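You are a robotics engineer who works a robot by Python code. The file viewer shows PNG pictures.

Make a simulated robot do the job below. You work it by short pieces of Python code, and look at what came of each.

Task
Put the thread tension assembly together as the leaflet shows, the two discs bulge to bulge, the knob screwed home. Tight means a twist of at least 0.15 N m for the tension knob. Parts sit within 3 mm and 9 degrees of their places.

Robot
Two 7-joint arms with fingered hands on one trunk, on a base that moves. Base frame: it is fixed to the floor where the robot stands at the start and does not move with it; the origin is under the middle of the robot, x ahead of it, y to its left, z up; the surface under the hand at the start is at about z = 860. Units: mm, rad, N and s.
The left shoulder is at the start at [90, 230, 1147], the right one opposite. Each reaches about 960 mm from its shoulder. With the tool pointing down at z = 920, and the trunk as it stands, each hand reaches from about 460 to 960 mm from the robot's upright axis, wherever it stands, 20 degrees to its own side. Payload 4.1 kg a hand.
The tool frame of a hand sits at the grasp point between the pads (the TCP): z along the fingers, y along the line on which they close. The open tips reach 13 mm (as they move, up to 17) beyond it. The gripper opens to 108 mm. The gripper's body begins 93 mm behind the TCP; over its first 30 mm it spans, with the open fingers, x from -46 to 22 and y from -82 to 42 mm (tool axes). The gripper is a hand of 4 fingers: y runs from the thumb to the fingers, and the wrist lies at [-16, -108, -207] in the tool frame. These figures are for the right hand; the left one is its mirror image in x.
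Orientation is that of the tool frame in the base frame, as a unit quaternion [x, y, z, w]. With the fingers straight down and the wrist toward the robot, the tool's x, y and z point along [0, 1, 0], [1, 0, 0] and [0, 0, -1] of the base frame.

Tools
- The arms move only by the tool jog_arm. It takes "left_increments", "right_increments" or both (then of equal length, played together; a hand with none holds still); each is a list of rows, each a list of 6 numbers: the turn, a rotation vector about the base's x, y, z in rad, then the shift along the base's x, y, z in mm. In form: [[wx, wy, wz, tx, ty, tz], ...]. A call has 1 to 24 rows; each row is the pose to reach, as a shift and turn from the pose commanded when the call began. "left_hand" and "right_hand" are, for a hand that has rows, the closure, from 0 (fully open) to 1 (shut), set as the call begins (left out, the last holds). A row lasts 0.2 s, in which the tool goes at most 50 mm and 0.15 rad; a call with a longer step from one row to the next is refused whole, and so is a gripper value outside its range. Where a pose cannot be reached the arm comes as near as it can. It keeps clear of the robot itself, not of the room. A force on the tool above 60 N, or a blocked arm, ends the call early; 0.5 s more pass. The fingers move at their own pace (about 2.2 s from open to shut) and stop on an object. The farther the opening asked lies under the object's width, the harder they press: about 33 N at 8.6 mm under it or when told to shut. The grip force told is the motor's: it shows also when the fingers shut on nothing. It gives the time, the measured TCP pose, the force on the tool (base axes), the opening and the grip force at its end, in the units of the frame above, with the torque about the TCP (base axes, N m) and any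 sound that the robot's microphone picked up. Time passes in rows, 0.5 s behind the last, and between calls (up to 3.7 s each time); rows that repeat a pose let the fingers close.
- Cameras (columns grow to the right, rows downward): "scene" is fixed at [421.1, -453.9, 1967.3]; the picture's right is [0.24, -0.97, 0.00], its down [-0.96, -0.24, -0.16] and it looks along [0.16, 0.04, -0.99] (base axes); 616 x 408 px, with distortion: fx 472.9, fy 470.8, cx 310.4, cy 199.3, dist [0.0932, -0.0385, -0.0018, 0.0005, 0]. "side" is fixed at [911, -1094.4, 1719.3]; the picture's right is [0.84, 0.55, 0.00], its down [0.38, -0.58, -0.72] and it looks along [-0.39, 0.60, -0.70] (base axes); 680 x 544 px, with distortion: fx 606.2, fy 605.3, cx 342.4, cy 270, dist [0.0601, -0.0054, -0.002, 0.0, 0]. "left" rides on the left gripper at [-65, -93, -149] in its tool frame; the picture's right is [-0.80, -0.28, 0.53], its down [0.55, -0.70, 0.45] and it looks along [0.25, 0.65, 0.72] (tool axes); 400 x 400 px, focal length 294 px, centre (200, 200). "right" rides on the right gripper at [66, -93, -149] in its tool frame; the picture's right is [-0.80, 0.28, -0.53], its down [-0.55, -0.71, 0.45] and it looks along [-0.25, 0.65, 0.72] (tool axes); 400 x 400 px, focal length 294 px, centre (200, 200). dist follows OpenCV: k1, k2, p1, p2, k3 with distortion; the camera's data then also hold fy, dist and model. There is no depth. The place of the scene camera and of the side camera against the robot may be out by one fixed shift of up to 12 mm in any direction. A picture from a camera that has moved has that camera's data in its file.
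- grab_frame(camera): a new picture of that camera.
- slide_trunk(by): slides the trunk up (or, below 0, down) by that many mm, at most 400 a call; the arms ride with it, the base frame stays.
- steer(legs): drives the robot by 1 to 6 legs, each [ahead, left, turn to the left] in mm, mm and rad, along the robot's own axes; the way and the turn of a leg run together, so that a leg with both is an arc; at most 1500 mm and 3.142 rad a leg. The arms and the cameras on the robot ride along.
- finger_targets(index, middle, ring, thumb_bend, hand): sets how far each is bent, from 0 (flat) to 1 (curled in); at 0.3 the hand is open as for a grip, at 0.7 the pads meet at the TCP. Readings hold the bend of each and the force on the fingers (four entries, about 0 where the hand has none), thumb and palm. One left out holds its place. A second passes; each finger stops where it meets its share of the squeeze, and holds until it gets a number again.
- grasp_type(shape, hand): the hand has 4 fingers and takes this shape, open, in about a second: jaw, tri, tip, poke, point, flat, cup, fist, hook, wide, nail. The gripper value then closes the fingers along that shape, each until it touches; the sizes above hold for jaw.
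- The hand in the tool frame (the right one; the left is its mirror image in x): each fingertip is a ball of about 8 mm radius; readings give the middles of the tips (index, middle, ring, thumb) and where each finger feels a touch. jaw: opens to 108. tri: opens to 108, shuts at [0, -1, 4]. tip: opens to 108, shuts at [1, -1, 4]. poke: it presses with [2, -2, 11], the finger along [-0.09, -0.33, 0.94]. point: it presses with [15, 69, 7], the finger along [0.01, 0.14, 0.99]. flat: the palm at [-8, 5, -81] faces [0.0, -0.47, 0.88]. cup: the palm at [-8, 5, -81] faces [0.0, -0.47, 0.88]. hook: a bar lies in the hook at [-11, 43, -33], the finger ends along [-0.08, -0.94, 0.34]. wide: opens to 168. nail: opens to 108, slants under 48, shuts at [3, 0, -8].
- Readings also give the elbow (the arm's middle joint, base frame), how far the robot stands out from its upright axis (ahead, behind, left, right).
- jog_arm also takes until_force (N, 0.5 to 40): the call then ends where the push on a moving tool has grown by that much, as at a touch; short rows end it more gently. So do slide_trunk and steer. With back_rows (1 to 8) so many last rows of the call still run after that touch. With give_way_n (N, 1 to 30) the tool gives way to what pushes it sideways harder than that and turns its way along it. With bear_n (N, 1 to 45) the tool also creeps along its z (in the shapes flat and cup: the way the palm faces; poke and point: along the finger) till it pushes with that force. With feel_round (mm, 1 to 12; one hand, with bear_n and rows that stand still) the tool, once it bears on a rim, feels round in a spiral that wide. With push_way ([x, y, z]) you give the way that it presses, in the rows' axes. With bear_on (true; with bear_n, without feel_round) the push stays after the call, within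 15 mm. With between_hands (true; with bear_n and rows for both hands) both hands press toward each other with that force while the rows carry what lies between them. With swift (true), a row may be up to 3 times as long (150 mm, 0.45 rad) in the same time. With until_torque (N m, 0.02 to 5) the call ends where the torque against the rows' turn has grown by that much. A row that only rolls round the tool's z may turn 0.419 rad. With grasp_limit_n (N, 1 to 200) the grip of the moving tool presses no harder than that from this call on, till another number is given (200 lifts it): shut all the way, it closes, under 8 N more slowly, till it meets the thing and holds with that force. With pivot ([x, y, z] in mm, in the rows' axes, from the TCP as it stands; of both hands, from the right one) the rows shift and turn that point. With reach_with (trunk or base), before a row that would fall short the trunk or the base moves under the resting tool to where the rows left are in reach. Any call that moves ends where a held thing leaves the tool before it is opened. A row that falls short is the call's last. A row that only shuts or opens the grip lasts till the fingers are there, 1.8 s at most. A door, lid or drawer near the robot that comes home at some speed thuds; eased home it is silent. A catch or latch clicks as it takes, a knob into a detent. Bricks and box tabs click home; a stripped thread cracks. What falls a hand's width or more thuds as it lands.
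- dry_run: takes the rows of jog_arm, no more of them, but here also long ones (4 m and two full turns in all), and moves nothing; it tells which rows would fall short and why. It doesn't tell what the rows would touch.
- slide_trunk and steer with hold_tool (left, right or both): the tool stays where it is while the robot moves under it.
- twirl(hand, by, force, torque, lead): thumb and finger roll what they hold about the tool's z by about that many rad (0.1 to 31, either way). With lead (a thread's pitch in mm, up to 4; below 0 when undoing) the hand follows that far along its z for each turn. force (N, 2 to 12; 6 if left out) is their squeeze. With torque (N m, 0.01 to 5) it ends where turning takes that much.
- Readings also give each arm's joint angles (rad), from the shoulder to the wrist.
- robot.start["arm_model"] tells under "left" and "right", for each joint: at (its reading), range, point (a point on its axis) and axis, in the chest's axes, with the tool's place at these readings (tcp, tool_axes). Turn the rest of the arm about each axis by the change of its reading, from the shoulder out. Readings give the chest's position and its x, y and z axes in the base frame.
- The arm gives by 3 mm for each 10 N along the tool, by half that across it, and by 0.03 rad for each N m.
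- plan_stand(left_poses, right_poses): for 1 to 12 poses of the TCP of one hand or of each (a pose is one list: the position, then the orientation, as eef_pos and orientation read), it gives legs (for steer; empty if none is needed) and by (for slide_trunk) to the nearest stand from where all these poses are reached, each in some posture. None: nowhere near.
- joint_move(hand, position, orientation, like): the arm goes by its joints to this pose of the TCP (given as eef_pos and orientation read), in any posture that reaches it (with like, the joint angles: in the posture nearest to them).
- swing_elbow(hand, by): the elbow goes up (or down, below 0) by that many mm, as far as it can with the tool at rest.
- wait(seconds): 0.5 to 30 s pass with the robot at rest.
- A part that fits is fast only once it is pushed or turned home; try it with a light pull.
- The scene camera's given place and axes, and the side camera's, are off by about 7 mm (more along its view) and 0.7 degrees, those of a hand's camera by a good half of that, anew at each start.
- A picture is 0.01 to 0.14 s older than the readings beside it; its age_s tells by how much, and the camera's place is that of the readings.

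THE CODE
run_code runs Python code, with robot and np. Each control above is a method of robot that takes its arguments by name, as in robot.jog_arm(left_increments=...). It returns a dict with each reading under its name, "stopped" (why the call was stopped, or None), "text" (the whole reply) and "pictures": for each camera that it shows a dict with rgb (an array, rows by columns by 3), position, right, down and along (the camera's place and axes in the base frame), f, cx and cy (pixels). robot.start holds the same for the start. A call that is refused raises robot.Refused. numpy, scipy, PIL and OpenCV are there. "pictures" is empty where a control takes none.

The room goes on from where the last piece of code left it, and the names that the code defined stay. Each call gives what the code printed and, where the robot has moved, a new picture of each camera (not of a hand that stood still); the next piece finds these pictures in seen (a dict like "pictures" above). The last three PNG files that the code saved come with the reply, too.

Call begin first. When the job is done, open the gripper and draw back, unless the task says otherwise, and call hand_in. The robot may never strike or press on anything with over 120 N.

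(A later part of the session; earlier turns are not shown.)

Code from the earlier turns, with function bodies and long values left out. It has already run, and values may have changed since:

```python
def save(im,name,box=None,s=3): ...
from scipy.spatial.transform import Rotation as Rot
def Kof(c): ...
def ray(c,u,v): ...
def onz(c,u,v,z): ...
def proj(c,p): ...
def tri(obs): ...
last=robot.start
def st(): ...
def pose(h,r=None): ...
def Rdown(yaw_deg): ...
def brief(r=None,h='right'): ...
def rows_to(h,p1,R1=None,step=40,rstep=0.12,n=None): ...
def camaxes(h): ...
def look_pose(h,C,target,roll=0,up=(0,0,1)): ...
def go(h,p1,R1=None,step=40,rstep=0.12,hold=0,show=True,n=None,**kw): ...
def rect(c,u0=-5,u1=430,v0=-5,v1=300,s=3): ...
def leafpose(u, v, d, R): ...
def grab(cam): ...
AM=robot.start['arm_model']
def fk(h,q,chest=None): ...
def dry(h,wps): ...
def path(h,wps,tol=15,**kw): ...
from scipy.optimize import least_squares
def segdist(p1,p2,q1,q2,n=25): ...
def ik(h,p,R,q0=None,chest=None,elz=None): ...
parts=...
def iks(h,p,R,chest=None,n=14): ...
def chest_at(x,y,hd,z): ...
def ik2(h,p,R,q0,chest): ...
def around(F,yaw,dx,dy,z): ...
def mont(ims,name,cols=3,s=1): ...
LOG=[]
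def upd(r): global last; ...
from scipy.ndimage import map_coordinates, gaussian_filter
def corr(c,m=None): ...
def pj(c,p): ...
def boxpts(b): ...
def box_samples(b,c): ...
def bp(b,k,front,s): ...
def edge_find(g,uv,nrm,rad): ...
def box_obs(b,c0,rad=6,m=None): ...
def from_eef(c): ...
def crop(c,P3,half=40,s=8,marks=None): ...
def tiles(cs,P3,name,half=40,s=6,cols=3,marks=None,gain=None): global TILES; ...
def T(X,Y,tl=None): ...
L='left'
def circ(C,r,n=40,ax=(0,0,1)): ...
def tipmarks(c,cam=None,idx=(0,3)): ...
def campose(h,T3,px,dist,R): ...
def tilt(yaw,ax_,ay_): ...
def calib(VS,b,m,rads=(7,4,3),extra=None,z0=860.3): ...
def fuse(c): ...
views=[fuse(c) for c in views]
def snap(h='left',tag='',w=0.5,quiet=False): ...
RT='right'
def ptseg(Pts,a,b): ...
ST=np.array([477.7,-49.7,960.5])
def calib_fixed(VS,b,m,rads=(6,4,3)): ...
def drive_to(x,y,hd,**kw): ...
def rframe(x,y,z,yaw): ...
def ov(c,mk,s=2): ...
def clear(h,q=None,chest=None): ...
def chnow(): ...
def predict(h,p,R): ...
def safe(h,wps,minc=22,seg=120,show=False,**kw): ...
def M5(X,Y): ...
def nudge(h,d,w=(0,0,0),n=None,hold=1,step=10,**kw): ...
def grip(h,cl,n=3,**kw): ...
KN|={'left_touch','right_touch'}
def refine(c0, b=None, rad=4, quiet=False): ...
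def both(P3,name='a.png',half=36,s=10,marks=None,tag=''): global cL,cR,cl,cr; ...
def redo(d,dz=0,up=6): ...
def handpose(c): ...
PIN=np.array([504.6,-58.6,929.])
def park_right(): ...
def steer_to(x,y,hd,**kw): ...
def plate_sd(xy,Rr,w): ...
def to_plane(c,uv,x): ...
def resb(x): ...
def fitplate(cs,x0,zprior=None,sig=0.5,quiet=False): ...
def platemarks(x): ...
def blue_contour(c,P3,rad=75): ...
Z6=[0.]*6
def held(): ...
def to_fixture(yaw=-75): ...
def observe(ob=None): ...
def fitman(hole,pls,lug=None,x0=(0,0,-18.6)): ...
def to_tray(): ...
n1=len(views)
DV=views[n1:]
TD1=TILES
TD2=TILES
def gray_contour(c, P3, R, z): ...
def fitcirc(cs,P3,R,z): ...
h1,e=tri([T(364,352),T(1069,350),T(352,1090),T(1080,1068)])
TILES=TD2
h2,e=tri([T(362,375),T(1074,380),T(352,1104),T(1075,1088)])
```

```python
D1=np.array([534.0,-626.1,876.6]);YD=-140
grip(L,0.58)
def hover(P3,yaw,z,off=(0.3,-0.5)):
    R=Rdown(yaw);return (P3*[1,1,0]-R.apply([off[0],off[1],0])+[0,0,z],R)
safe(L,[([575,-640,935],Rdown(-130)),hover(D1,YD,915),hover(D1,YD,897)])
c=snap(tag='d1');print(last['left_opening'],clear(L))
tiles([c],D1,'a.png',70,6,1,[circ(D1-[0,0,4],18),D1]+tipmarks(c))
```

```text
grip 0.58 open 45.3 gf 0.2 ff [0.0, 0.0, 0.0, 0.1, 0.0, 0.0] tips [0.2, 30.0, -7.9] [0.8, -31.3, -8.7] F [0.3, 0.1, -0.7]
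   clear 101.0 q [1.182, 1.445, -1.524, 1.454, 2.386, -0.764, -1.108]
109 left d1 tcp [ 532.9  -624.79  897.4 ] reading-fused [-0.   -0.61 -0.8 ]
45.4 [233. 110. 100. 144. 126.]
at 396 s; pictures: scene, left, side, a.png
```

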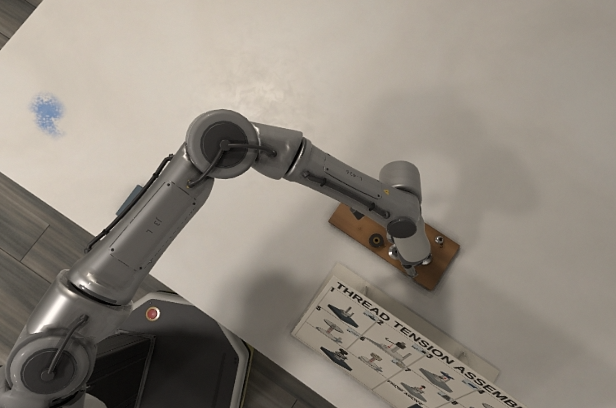

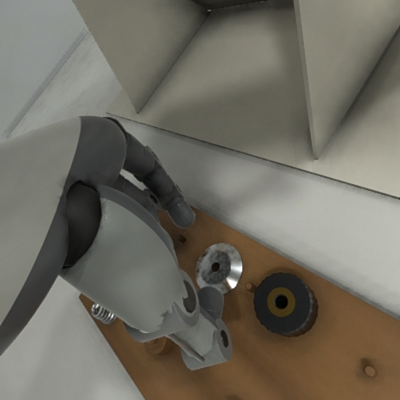

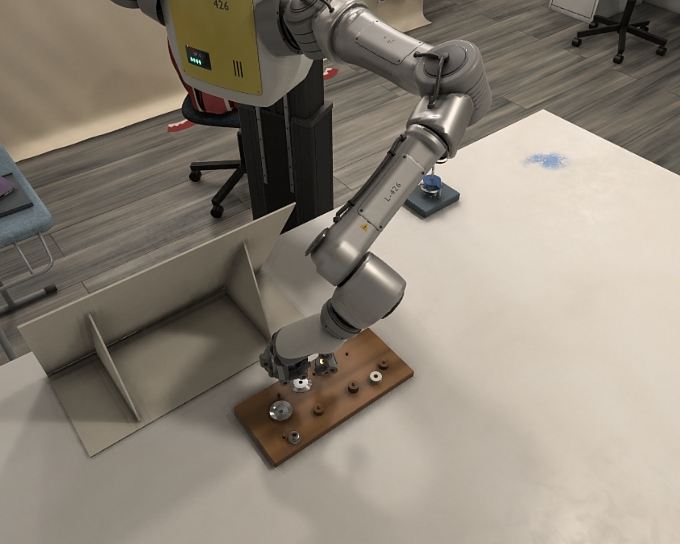

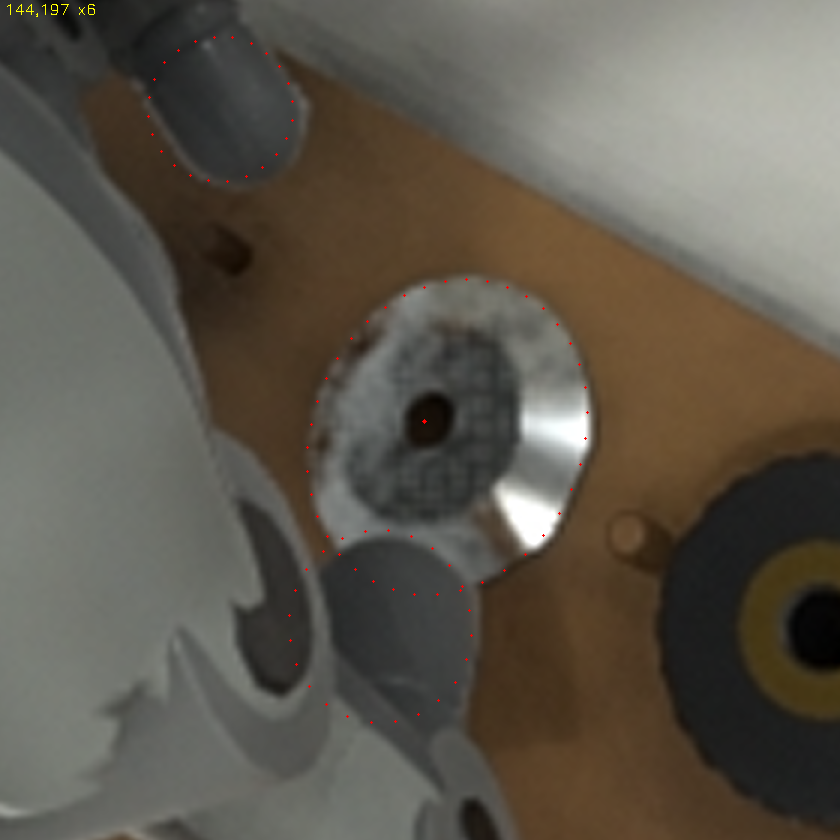

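```python
def center_on(c,h,off=(0.3,-0.5),dz=0,w=(0,0,0)):
    print('   part in tool',c['R'].inv().apply(h-c['tcp']))
    d=(h-c['R'].apply([off[0],off[1],0])-c['tcp'])*[1,1,0]
    return nudge(L,d+[0,0,dz],w=w,step=4,until_force=2.5)
h=onz(*T(429,419),876.8)
Rn=pose(L)[1]
wt=Rn.apply([np.radians(-1.2),0,0]);print('thumb z change',(Rot.from_rotvec(wt)*Rn).apply([0,-30,0])[2]-Rn.apply([0,-30,0])[2])
center_on(c,h,dz=-12,w=wt)
r=nudge(L,[0,0,-16],step=1.5,hold=0,until_force=2);brief(h=L)
r=upd(robot.jog_arm(left_increments=[Z6]*5,bear_n=3));brief(h=L);print(last.get('left_touch'))
c=snap(tag='d1');print(last['left_finger forces'],last.get('left_touch'))
tiles([c],D1,'a.png',70,6,1,[circ(D1-[0,0,4],18),D1]+tipmarks(c))
```

```text
thumb z change -0.6282240317126266
   part in tool [ 1.19 -0.33 20.59]
   >> stopped in row 10 (left hand): the force on the tool changed by as much as was asked; the commanded pose now lies on the row's line, as far along as the tool got
t=399.5 stop=stopped in row 10 (left hand): the force on the tool changed by as much as was asked; the commanded pose now lies on the row's line, as far along as the tool got p=[ 533.5 -626.3  875.2] yaw=-139.9 z=[-0.024, -0.004, -1.0] F=[0.3, -1.6, 1.2] T=[-0.02, -0.02, -0.02] open=45.4 gf=0.0 ff=[0.1, 0.0, 0.1, 0.1, 1.6, 0.0] elbow=[583.1, -269.0, 1247.3]
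t=400.7 stop=None p=[ 533.9 -626.5  874.9] yaw=-139.9 z=[-0.022, -0.01, -1.0] F=[-0.9, 0.6, 2.3] T=[0.03, -0.07, 0.0] open=45.7 gf=0.0 ff=[0.1, 0.1, 0.1, 0.0, 2.1, 0.1] elbow=[585.0, -269.5, 1250.1]
[None, None, None, [-2.6, -27.5, 0.5]]
110 left d1 tcp [ 533.7  -625.94  874.89] reading-fused [ 0.1  -0.56  0.11]
[0.0, 0.0, 0.0, 0.0, 2.8, 0.0] [None, None, None, [-3.1, -27.8, -0.2]]
at 401 s; pictures: scene, left, side, a.png
```

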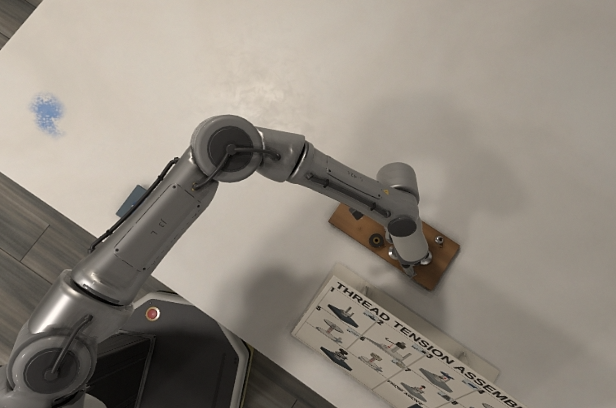

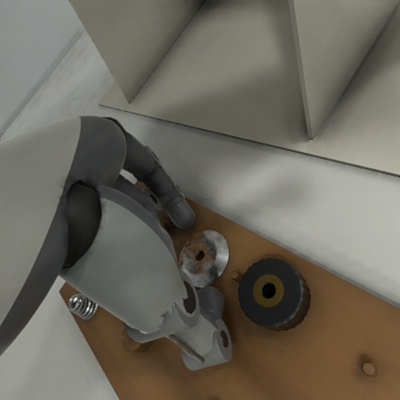

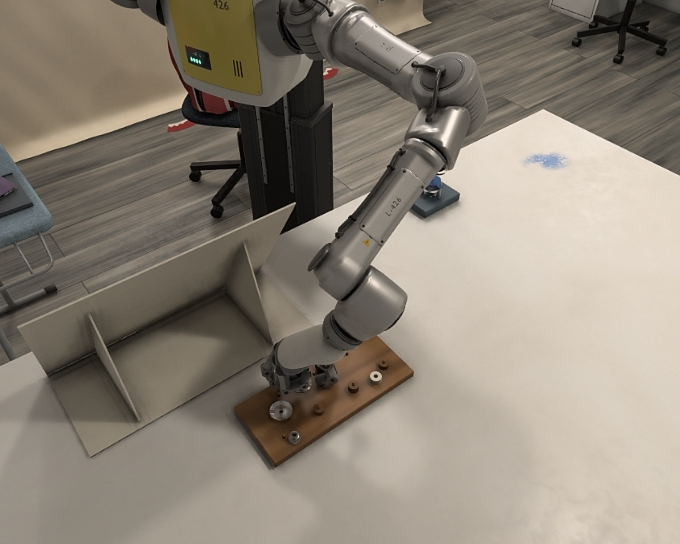

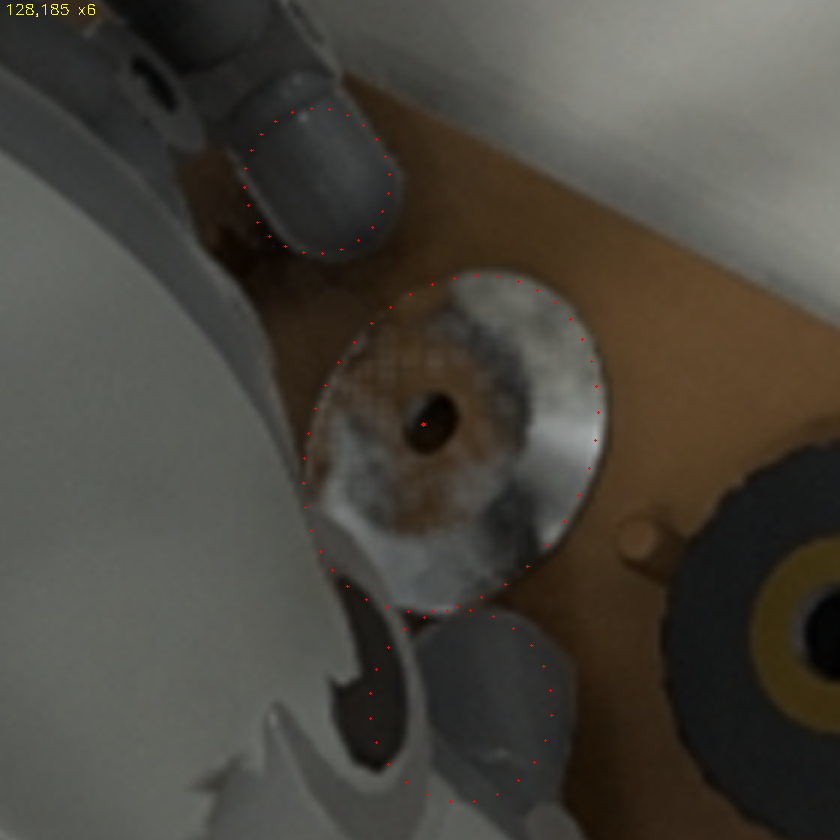

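```python
Rn=pose(L)[1];w=Rn.apply([np.radians(0.75),0,0])
r=upd(robot.jog_arm(left_increments=[list(np.r_[w,0,0,0])]*5,bear_n=3.5));brief(h=L);print(last.get('left_touch'))
r=upd(robot.jog_arm(left_increments=[Z6]*9,bear_n=3.5,left_hand=1.0,grasp_limit_n=5));brief(h=L);print(last.get('left_touch'),last['left_fingertips'])
c1=snap(tag='d1')
nudge(L,[0,0,12],step=4);brief(h=L);print(last.get('left_touch'),last['left_fingertips'])
c2=snap(tag='d1',w=1.5);held()
mont([crop(c,c['tcp'],55,6) for c in (c1,c2)],'a.png',2)
```

```text
t=402.3 stop=None p=[ 533.8 -626.   875.1] yaw=-139.9 z=[-0.013, 0.006, -1.0] F=[-0.4, -0.7, 3.2] T=[0.06, -0.04, -0.03] open=47.6 gf=0.1 ff=[0.1, 0.1, 0.0, 0.1, 3.9, 0.0] elbow=[585.5, -271.5, 1250.5]
[None, None, None, [-2.4, -27.6, 1.0]]
t=404.4 stop=None p=[ 534.1 -626.2  874.6] yaw=-139.9 z=[-0.014, 0.002, -1.0] F=[0.2, -0.5, 4.6] T=[0.03, 0.02, 0.0] open=27.9 gf=4.6 ff=[6.4, 0.0, 0.0, 0.0, 4.9, 0.0] elbow=[585.5, -271.5, 1250.5]
[[0.2, 17.9, 0.0], None, None, [3.2, -18.2, -1.1]] [[-1.8, 21.0, -8.3], [8.9, -4.4, -59.0], [27.3, -7.1, -68.0], [-0.1, -22.4, -8.8]]
111 left d1 tcp [ 534.26 -625.95  874.86] reading-fused [-0.06 -0.25 -0.26]
t=405.8 stop=None p=[ 533.3 -627.5  885.6] yaw=-139.9 z=[-0.012, 0.003, -1.0] F=[0.5, -0.5, -0.5] T=[0.03, 0.0, -0.02] open=26.9 gf=5.3 ff=[3.7, 0.0, 0.0, 0.0, 3.7, 0.1] elbow=[584.4, -265.3, 1255.7]
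[[3.1, 17.0, 0.1], None, None, [3.7, -17.9, -1.1]] [[-2.0, 21.4, -6.9], [9.1, -2.7, -62.6], [26.7, -5.9, -68.7], [-0.1, -22.4, -8.8]]
112 left d1 tcp [ 533.73 -626.8   885.38] reading-fused [-0.23 -0.6  -0.18]
   held? [3.8, 0.0, 0.1, 0.0, 3.7, 0.1] [[3.9, 17.8, 0.2], None, None, [3.7, -16.4, -1.1]]
at 407 s; pictures: scene, left, side, a.png
```

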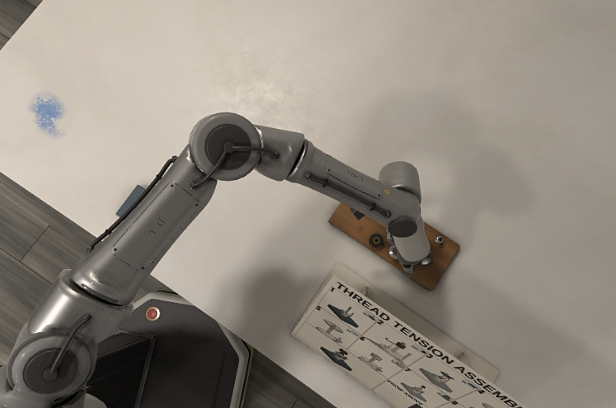

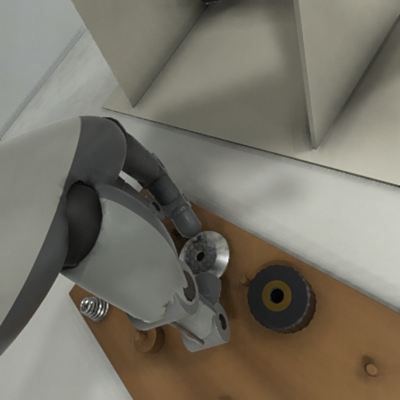

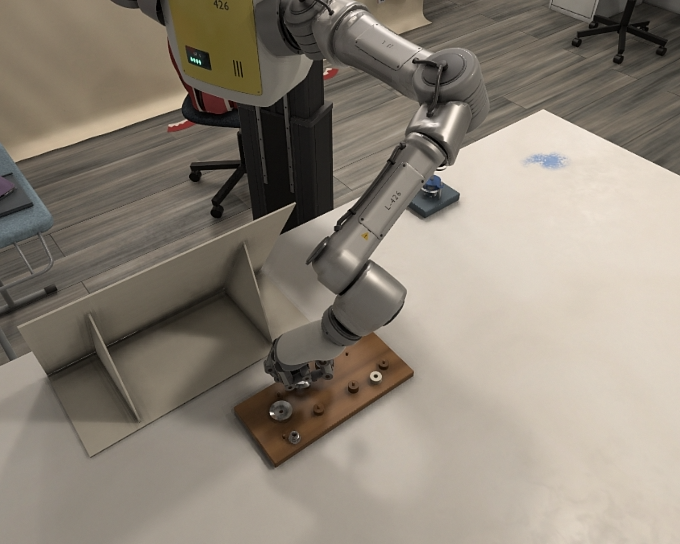

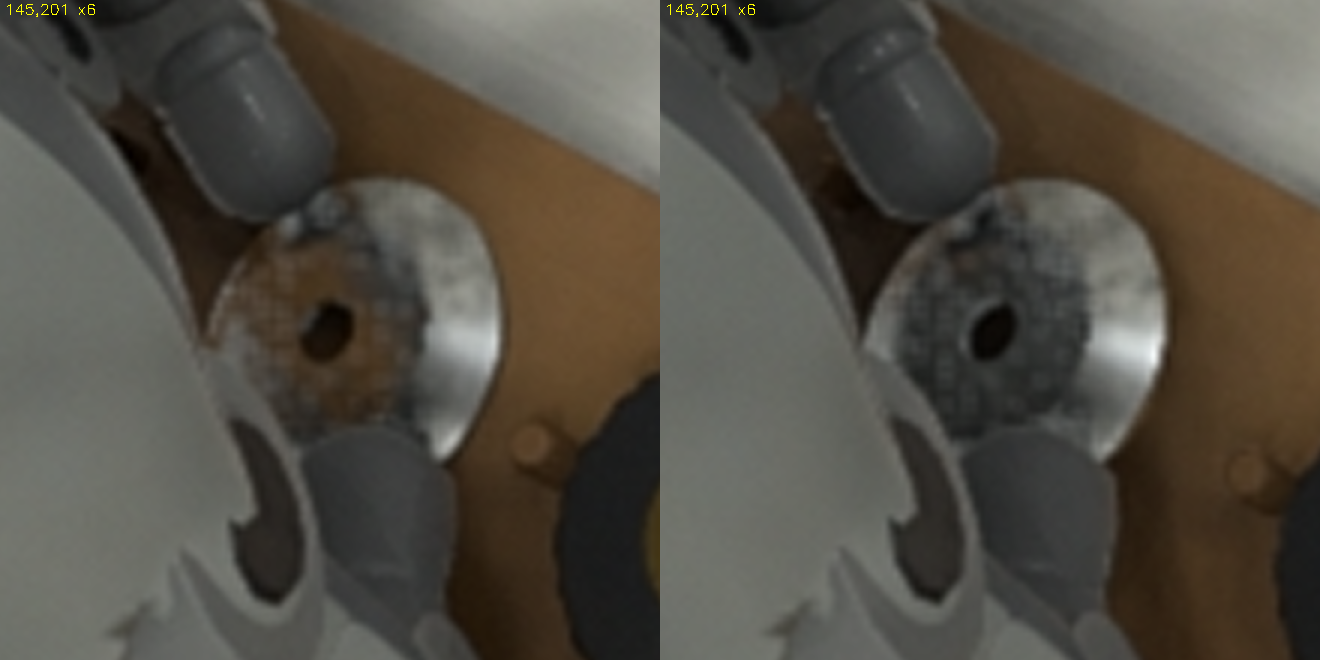

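```python
ok=to_fixture(-80)
print(ok)
```

```text
clear 107.0 q [1.197, 1.482, -1.471, 1.484, 2.354, -0.812, -1.052]
   held? [3.7, 0.0, 0.1, 0.0, 3.8, 0.0] [[3.1, 16.7, 0.0], None, None, [3.9, -16.8, -1.1]]
   >> stopped in row 3 (left hand): the held thing left the tool; the commanded pose is now the measured one
HALT: off by 77.70418264160558 stopped in row 3 (left hand): the held thing left the tool; the commanded pose is now the measured one
time: 411.0
left_eef_pos: [590.8, -499.9, 962.7]
left_orientation: [0.989, -0.149, -0.004, -0.001]
left_force: [0.3, 0.2, 0.0]
left_torque: [0.06, 0.02, 0.03]
left_opening: 10.2
left_gripper_force: 0.2
left_shape: nail
left_bend: [0.72, 0.93, 0.95, 0.3]
left_finger forces: [0.0, 0.0, 0.0, 0.0, 0.1, 0.1]
left_fingertips: [[-1.9, 12.6, -6.5], [9.3, -4.1, -50.8], [26.8, -7.8, -60.2], [-0.6, -14.5, -9
False
at 411 s; pictures: scene, left, side
```

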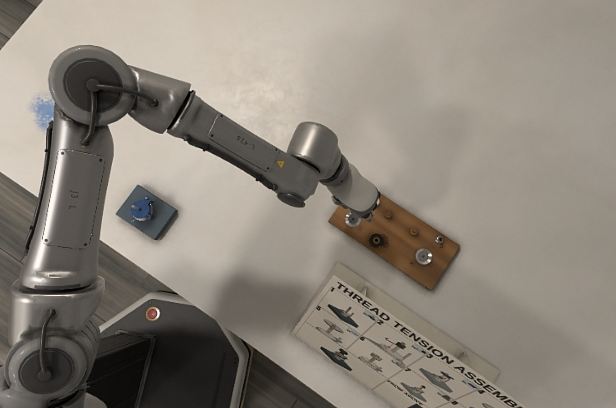

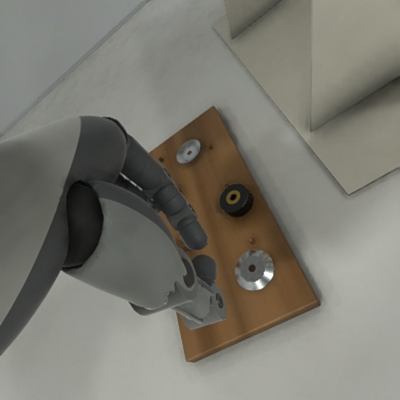

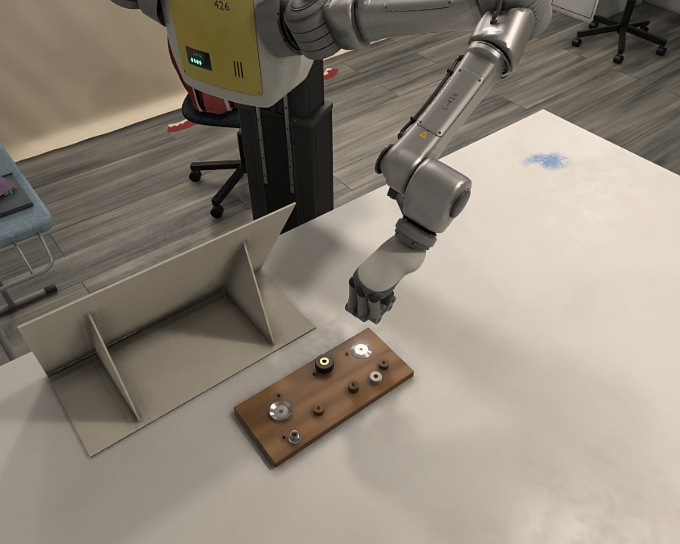

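```python
print([l for t in LOG[-4:] for l in t.split('\n') if 'sound' in l or 'hear' in l])
grip(L,0.58,grasp_limit_n=5)
n1=len(views)
for p,yaw in [([625,-480,925],-80),([665,-560,925],-135),([635,-550,915],-70)]:
    if not safe(L,[(p,Rdown(yaw))]): break
    snap(tag='d1b')
DV=views[n1:]
tiles(DV,np.array([578,-513,875.]),'a.png',50,5,3,gain=0.8);TD1=TILES
tiles(DV+[views[31],views[32],views[106]],np.array([612,-586,884.]),'b.png',24,10,3,gain=0.7);TD2=TILES
```

```text
[]
   grip 0.58 open 44.6 gf 0.0 ff [0.0, 0.0, 0.0, 0.0, 0.0, 0.1] tips [-0.5, 30.9, -6.9] [1.9, -31.3, -8.5] F [0.0, -0.1, 0.7]
   clear 131.0 q [1.028, 1.927, -1.803, 2.014, 0.572, -0.25, 1.278]
113 left d1b tcp [ 624.17 -480.97  922.96] reading-fused [-0.37  0.07 -0.56]
   clear 221.0 q [1.121, 1.562, -1.503, 1.203, 2.573, -0.977, -1.361]
114 left d1b tcp [ 664.85 -560.97  923.04] reading-fused [ 0.25 -0.83 -0.04]
   clear 88.0 q [1.164, 1.758, -1.848, 1.885, 0.688, -0.417, 1.374]
115 left d1b tcp [ 634.77 -551.83  915.  ] reading-fused [ 0.23 -0.57 -0.3 ]
at 422 s; pictures: scene, left, side, a.png, b.png
```

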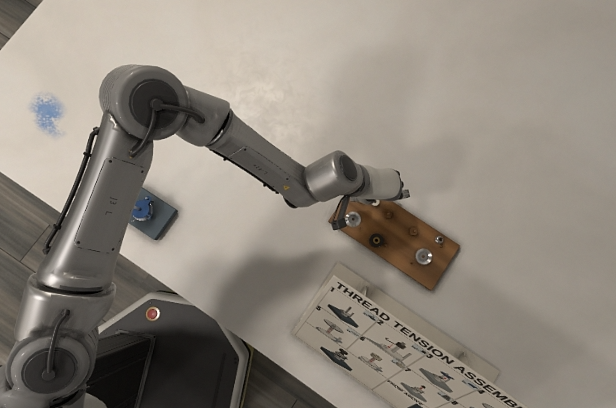

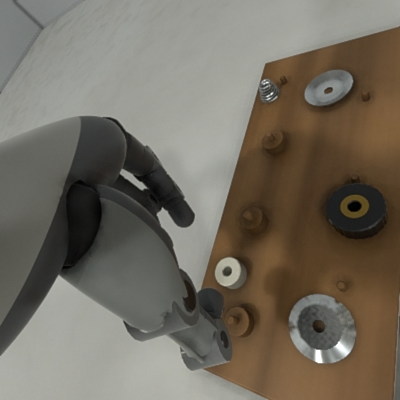

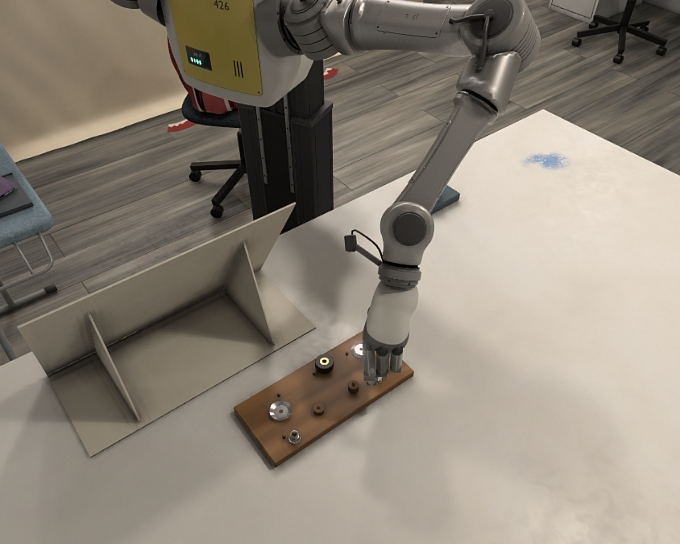

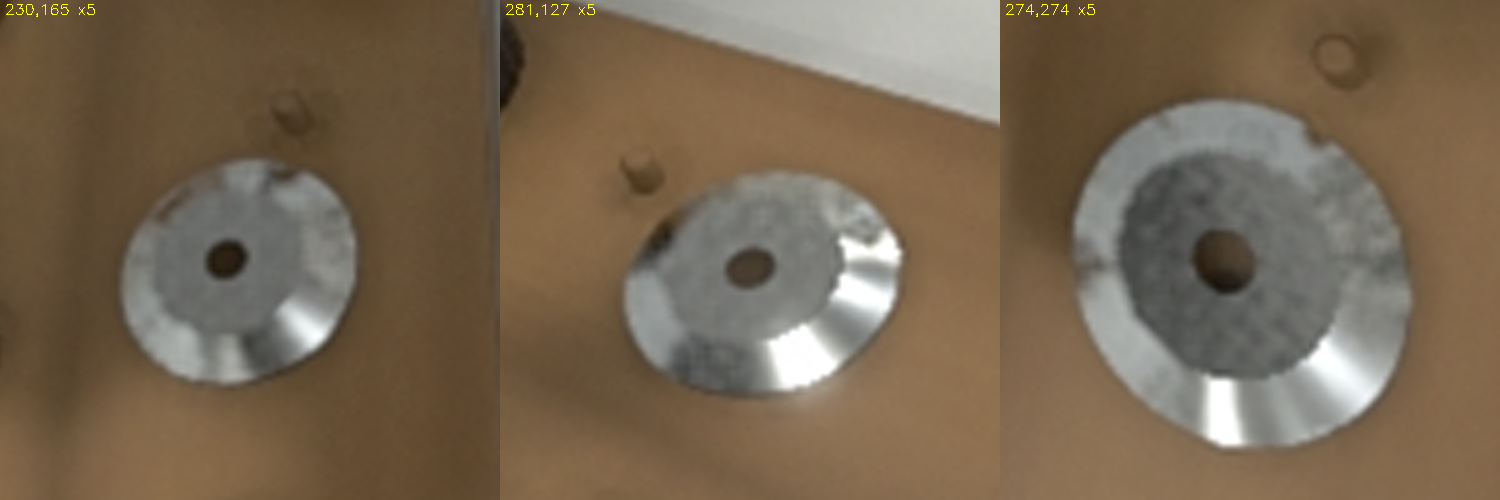

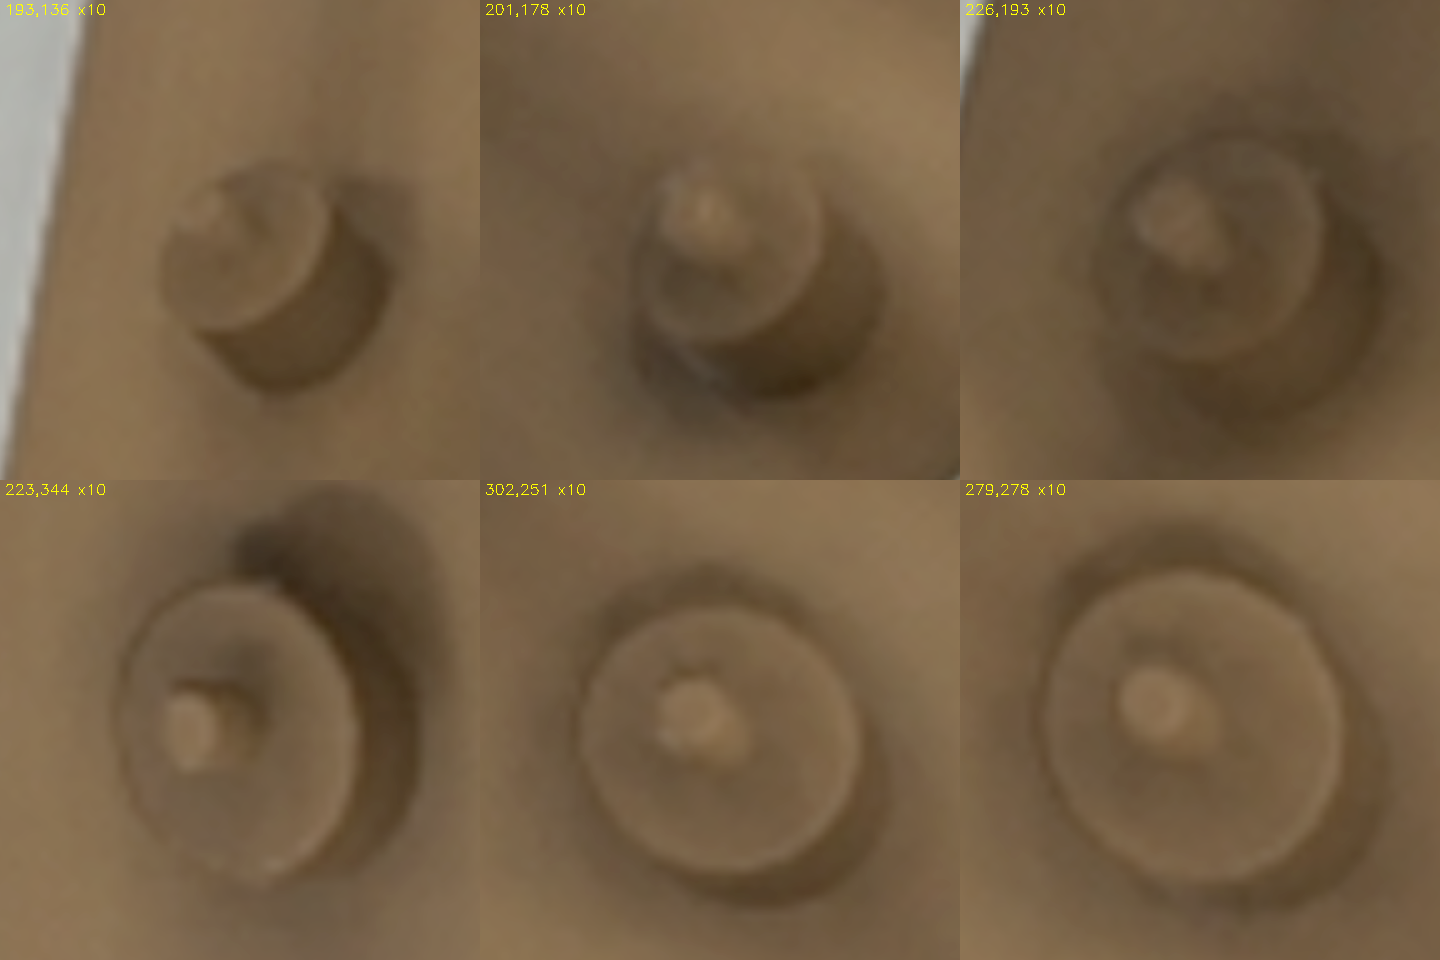

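```python
TILES=TD1
D1,e=tri([T(227,259),T(750,268),T(1225,261)]);print('d1',D1,e,[onz(*T(*a),876.8) for a in [(227,259),(750,268),(1225,261)]])
print('plate peg',tri([T(286,104),T(637,160),T(1334,55)]))
TILES=TD2
PEGB,e=tri([T(205,210),T(695,200),T(1170,213),T(190,727),T(692,713),T(1152,703)]);print('pegB',PEGB,e)
print('pedB',tri([T(246,248),T(733,247),T(1215,248),T(238,733),T(720,738),T(1193,725)]))
safe(L,[([690,-430,920],Rdown(-80)),([690,-430,880],Rdown(-80))])
grip(L,0.68)
def touchtest(ax_,ay_,yaw=-80):
    go(L,[690,-430,869],tilt(yaw,ax_,ay_),show=False)
    nudge(L,[0,0,-12],step=1.5,hold=0,until_force=2)
    upd(robot.jog_arm(left_increments=[Z6]*6,bear_n=4))
    p,R=pose(L);print(ax_,ay_,'z',p[2],'act',np.degrees((Rdown(yaw).inv()*R).as_rotvec()),last['left_finger forces'],last.get('left_touch'))
    nudge(L,[0,0,6])
_u=upd
def upd(r):
    global last
    if 'left_eef_pos' in r: last=r
    LOG.append(r['text'])
    for ln in r['text'].split('\n'):
        k=ln.split(':')[0]
        if k not in KN and 'joints allow' not in ln and 'changed by as much as was asked' not in ln: print('   >>',ln[:400])
    return r
for ay_ in (0,-4,4,-8,8): touchtest(0,ay_)
```

```text
d1 [ 581.18 -512.35  876.66] [0.5, 0.2, 0.4] [array([ 581.61, -512.19,  876.8 ]), array([ 581.2 , -512.48,  876.8 ]), array([ 580.71, -512.25,  876.8 ])]
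plate peg (array([ 564.72, -532.42,  877.78]), [0.4, 0.2, 0.3])
pegB [ 612.34 -586.19  890.67] [0.5, 1.2, 0.8, 0.7, 0.6, 0.8]
pedB (array([ 612.26, -586.28,  883.4 ]), [0.2, 0.5, 0.9, 0.7, 0.4, 0.5])
   >> left hand out of reach, approached as far as the arm can: row 1 (row 1: joint 3 at its end (1 is at the shoulder); short by 16.0 mm and 0.0 rad)
HALT: off by 17.964687584258154 None
time: 425.5
left_eef_pos: [691.4, -430.6, 897.9]
left_orientation: [0.996, 0.086, -0.002, -0.005]
left_force: [0.3, -0.7, -0.1]
left_torque: [-0.02, -0.01, 0.0]
left_opening: 44.7
left_gripper_force: 0.1
left_shape: nail
left_bend: [0.59, 0.93, 0.95, 0.27]
left_finger forces: [0.0, 0.0, 0.0, 0.0, 0.0, 0.0]
left_fingertips: [[-0.5, 30.9, -6.9], [9.3, -4.1, -50.8], [26.8, -7.8, -60.2], [1.9, -31.3, 
   grip 0.68 open 34.2 gf 0.1 ff [0.1, 0.0, 0.0, 0.0, 0.1, 0.0] tips [-1.0, 24.6, -7.3] [1.1, -26.8, -7.9] F [0.6, -0.7, 0.1]
   >> left hand out of reach, approached as far as the arm can: row 1 (row 1: the arm can't take that pose from this posture; short by 28.0 mm and 0.017 rad)
   >> left hand out of reach, approached as far as the arm can: row 6 (row 6: joint 3 at its end (1 is at the shoulder); short by 3.0 mm and 0.017 rad)
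   >> left hand out of reach, approached as far as the arm can: row 3 (row 3: joint 3 at its end (1 is at the shoulder); short by 0.0 mm and 0.0 rad)
0 0 z 885.4 act [ 1.77 -0.54  0.47] [0.0, 0.0, 0.1, 0.0, 0.0, 0.0] None
   >> left hand out of reach, approached as far as the arm can: row 1 (row 1: joint 3 at its end (1 is at the shoulder); short by 20.0 mm and 0.052 rad)
   >> left hand out of reach, approached as far as the arm can: row 5 (row 5: joint 3 at its end (1 is at the shoulder); short by 3.0 mm and 0.017 rad)
   >> left hand out of reach, approached as far as the arm can: row 2 (row 2: the arm can't take that pose from this posture; short by 0.0 mm and 0.0 rad)
0 -4 z 882.3 act [ 1.86 -1.56  0.59] [0.0, 0.0, 0.0, 0.1, 0.0, 0.0] None
   >> left hand out of reach, approached as far as the arm can: row 1 (row 1: the arm can't take that pose from this posture; short by 17.0 mm and 0.087 rad)
   >> left hand out of reach, approached as far as the arm can: row 1 (row 1: the arm can't take that pose from this posture; short by 0.0 mm and 0.0 rad)
0 4 z 871.7 act [ 2.2  -1.42  0.59] [0.0, 0.0, 0.0, 0.1, 0.0, 0.1] None
0 -8 z 861.7 act [-0.19 -8.3  -0.12] [3.9, 0.0, 0.0, 0.0, 0.0, 0.0] [[0.6, 22.5, -1.0], None, None, None]
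0 8 z 860.9 act [-0.12  7.93 -0.12] [3.7, 0.0, 0.0, 0.0, 0.0, 0.0] [[-5.4, 22.9, 1.2], None, None, None]
at 452 s; pictures: scene, left, side
```

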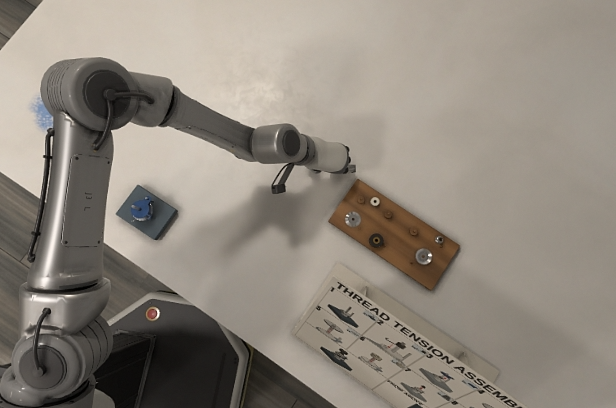

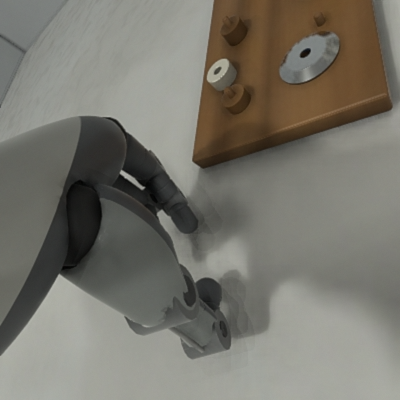

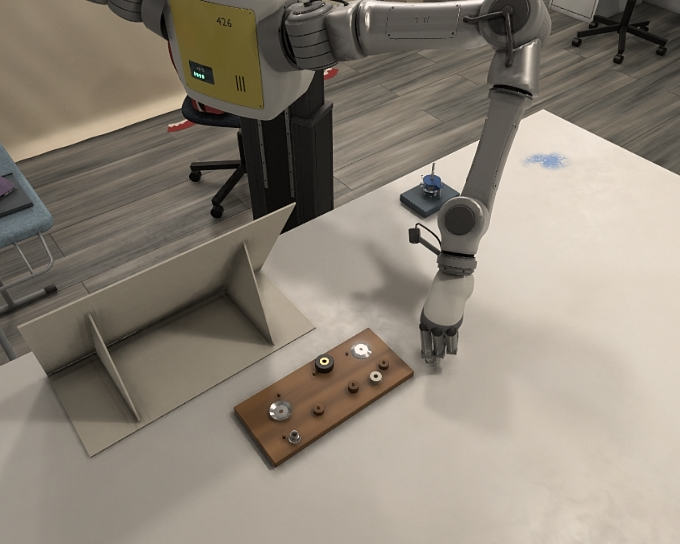

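```python
print(last['left_joint angles'],last['chest position'])
def touchtest(ax_,ay_,yaw=-110):
    if not path(L,[([690,-420,869],tilt(yaw,ax_,ay_))],tol=4,show=False): return False
    nudge(L,[0,0,-12],step=1.5,hold=0,until_force=2)
    upd(robot.jog_arm(left_increments=[Z6]*6,bear_n=4))
    p,R=pose(L);print(ax_,ay_,'z',p[2],'act',np.degrees((Rdown(yaw).inv()*R).as_rotvec()),last['left_finger forces'],last.get('left_touch'))
    nudge(L,[0,0,6]);return True
if safe(L,[([690,-420,900],Rdown(-80)),([690,-420,900],Rdown(-110)),([690,-420,875],Rdown(-110))]):
    for ax_,ay_ in [(0,0),(-2,0),(0,-4),(-2,-4),(-2,-8),(0,-12),(-2,-12)]:
        if not touchtest(ax_,ay_): break
print(last['left_joint angles'])
```

```text
[1.567, 1.969, -2.492, 1.854, 0.127, -0.152, 1.543] [-9.9, -51.4, 1186.9]
   clear 239.0 q [1.194, 1.92, -1.833, 1.644, 2.665, -0.524, -1.189]
0 0 z 860.6 act [-0.36 -0.05  0.04] [4.1, 0.0, 0.1, 0.1, 0.1, 0.1] [[-4.7, 21.7, 1.1], None, None, None]
-2 0 z 860.2 act [-1.84  0.09  0.04] [0.0, 0.0, 0.0, 0.1, 5.2, 0.1] [None, None, None, [-5.2, -21.0, 0.0]]
0 -4 z 861.8 act [-0.02 -4.07 -0.06] [5.3, 0.0, 0.1, 0.1, 0.0, 0.0] [[-4.7, 21.6, 1.0], None, None, None]
-2 -4 z 861.5 act [-1.85 -3.86  0.06] [0.0, 0.1, 0.0, 0.0, 4.1, 0.0] [None, None, None, [-3.6, -21.7, 0.6]]
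-2 -8 z 861.4 act [-1.81 -7.6  -0.38] [0.0, 0.0, 0.0, 0.1, 3.4, 0.1] [None, None, None, [5.5, -20.5, -1.3]]
0 -12 z 861.1 act [ -0.13 -11.98  -0.2 ] [2.7, 0.1, 0.0, 0.1, 1.7, 0.1] [[3.9, 22.1, -0.3], None, None, [5.3, -19.7, -0.3]]
-2 -12 z 861.3 act [ -1.66 -12.07  -0.07] [0.0, 0.0, 0.1, 0.1, 5.1, 0.0] [None, None, None, [6.3, -19.6, -1.4]]
[0.648, 1.817, -1.279, 1.395, 2.866, -0.82, -1.258]
at 490 s; pictures: scene, left, side
```

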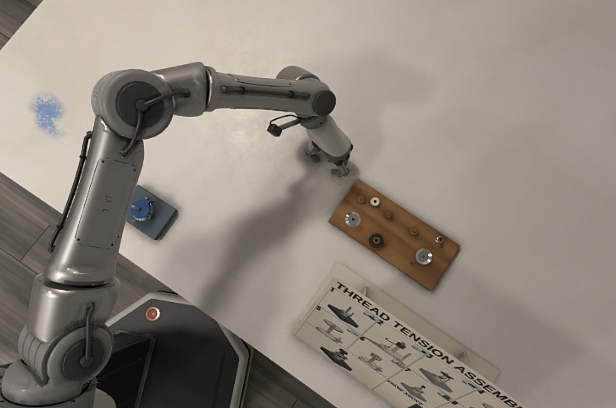

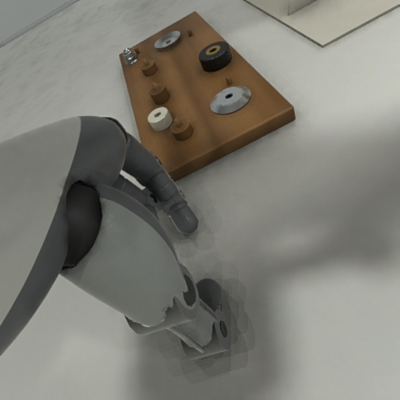

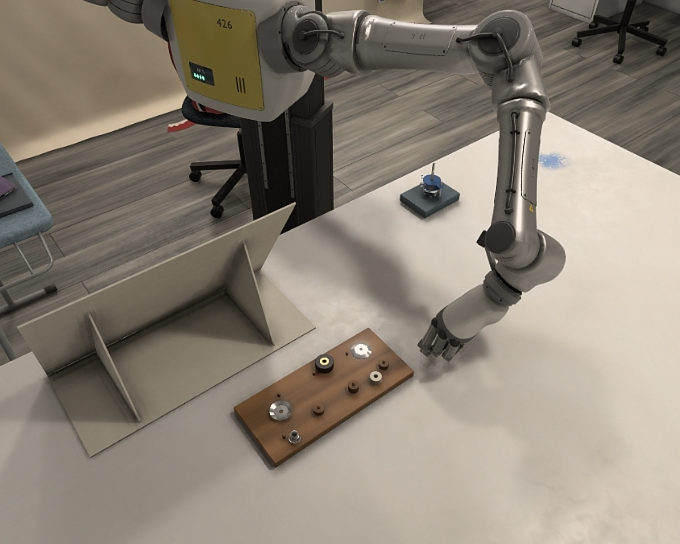

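```python
safe(L,[([680,-430,930],Rdown(-105))])
def trunk_to(z=1238):
    dz=z-last['chest position'][2]
    if abs(dz)>8: upd(robot.slide_trunk(by=float(dz)))
    print('chest',last['chest position'],'right tcp',last['right_eef_pos'])
trunk_to()
grip(L,0.58)
YD=-66;RN=tilt(YD,-0.5,-7)
def hoverR(P3,R,z,off=(0,-0.3,0)):
    return (P3*[1,1,0]-R.apply(off)*[1,1,0]+[0,0,z],R)
wp=[([640,-480,960],Rdown(-80)),hoverR(D1,RN,920),hoverR(D1,RN,895)]
r=dry(L,wp+[hoverR(D1,RN,872),hoverR(D1,RN,905),hoverR(PEGB,RN,905),hoverR(PEGB,RN,878)])
if 'every row' in r['text'] and safe(L,wp):
    c=snap(tag='d1');tiles([c],D1,'a.png',70,6,1,[circ(D1-[0,0,4],18),D1]+tipmarks(c))
```

```text
Traceback (most recent call last):
  File "code81", line 2, in <module>
    safe(L,[([680,-430,930],Rdown(-105))])
    ~~~~^^^^^^^^^^^^^^^^^^^^^^^^^^^^^^^^^^
  File "code36", line 12, in safe
    cl,e=predict(h,pi,Ri)
         ~~~~~~~^^^^^^^^^
  File "code36", line 3, in predict
    q,e=ik2(h,np.array(p,float),R,last[h+'_joint angles'],chnow());return clear(h,q).min(),e
        ~~~^^^^^^^^^^^^^^^^^^^^^^^^^^^^^^^^^^^^^^^^^^^^^^^^^^^^^^^
  File "code14", line 12, in ik2
    s=least_squares(f,q0,bounds=(rg[:,0]+.03,rg[:,1]-.03),max_nfev=60)
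ValueError: Initial guess is outside of provided bounds
at 490 s; pictures: none, as the robot has not moved
```

```python
def ik2(h,p,R,q0,chest):
    rg=np.array(AM[h]['range']);q0=np.clip(np.array(q0,float),rg[:,0]+.011,rg[:,1]-.011)
    def f(q):
        t,Rt,pts,_=fk(h,q,chest)
        return np.concatenate([t-p,200*Rot.from_matrix(Rt@R.as_matrix().T).as_rotvec(),1.0*(q-q0)])
    s=least_squares(f,q0,bounds=(rg[:,0]+.01,rg[:,1]-.01),max_nfev=60)
    return s.x,np.linalg.norm(s.fun[:6])
safe(L,[([680,-430,930],Rdown(-105))])
def trunk_to(z=1238):
    dz=z-last['chest position'][2]
    if abs(dz)>8: upd(robot.slide_trunk(by=float(dz)))
    print('chest',last['chest position'],'right tcp',last['right_eef_pos'])
trunk_to()
grip(L,0.58)
YD=-66;RN=tilt(YD,-0.5,-7)
def hoverR(P3,R,z,off=(0,-0.3,0)):
    return (P3*[1,1,0]-R.apply(off)*[1,1,0]+[0,0,z],R)
wp=[([620,-500,1000],Rdown(-80)),hoverR(D1,RN,930),hoverR(D1,RN,895)]
r=dry(L,wp+[hoverR(D1,RN,872),hoverR(D1,RN,905),hoverR(PEGB,RN,905),hoverR(PEGB,RN,878)])
if 'every row' in r['text'] and safe(L,wp):
    c=snap(tag='d1');tiles([c],D1,'a.png',70,6,1,[circ(D1-[0,0,4],18),D1]+tipmarks(c))
```

```text
clear 219.0 q [0.674, 2.023, -1.216, 1.777, 2.531, -0.496, -0.902]
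chest [-8.7, -52.6, 1236.7] right tcp [-228.4, -632.5, 1304.9]
   grip 0.58 open 44.9 gf 0.1 ff [0.0, 0.1, 0.0, 0.1, 0.0, 0.0] tips [0.7, 30.1, -7.1] [0.3, -30.9, -8.9] F [0.9, -0.2, 0.3]
every row is in reach
left fingertips at the last pose, as now bent (base frame): [[626.0, -612.0, 887.0], [625.0, -575.0, 928.0], [641.0, -564.0, 934.0], [602.0, -556.0, 887.0]]
   clear 78.0 q [0.187, 1.744, -0.909, 2.014, 0.442, -0.469, 1.646]
116 left d1 tcp [ 580.47 -510.71  895.01] reading-fused [-0.57 -1.09  0.29]
at 497 s; pictures: scene, right, left, side, a.png
```

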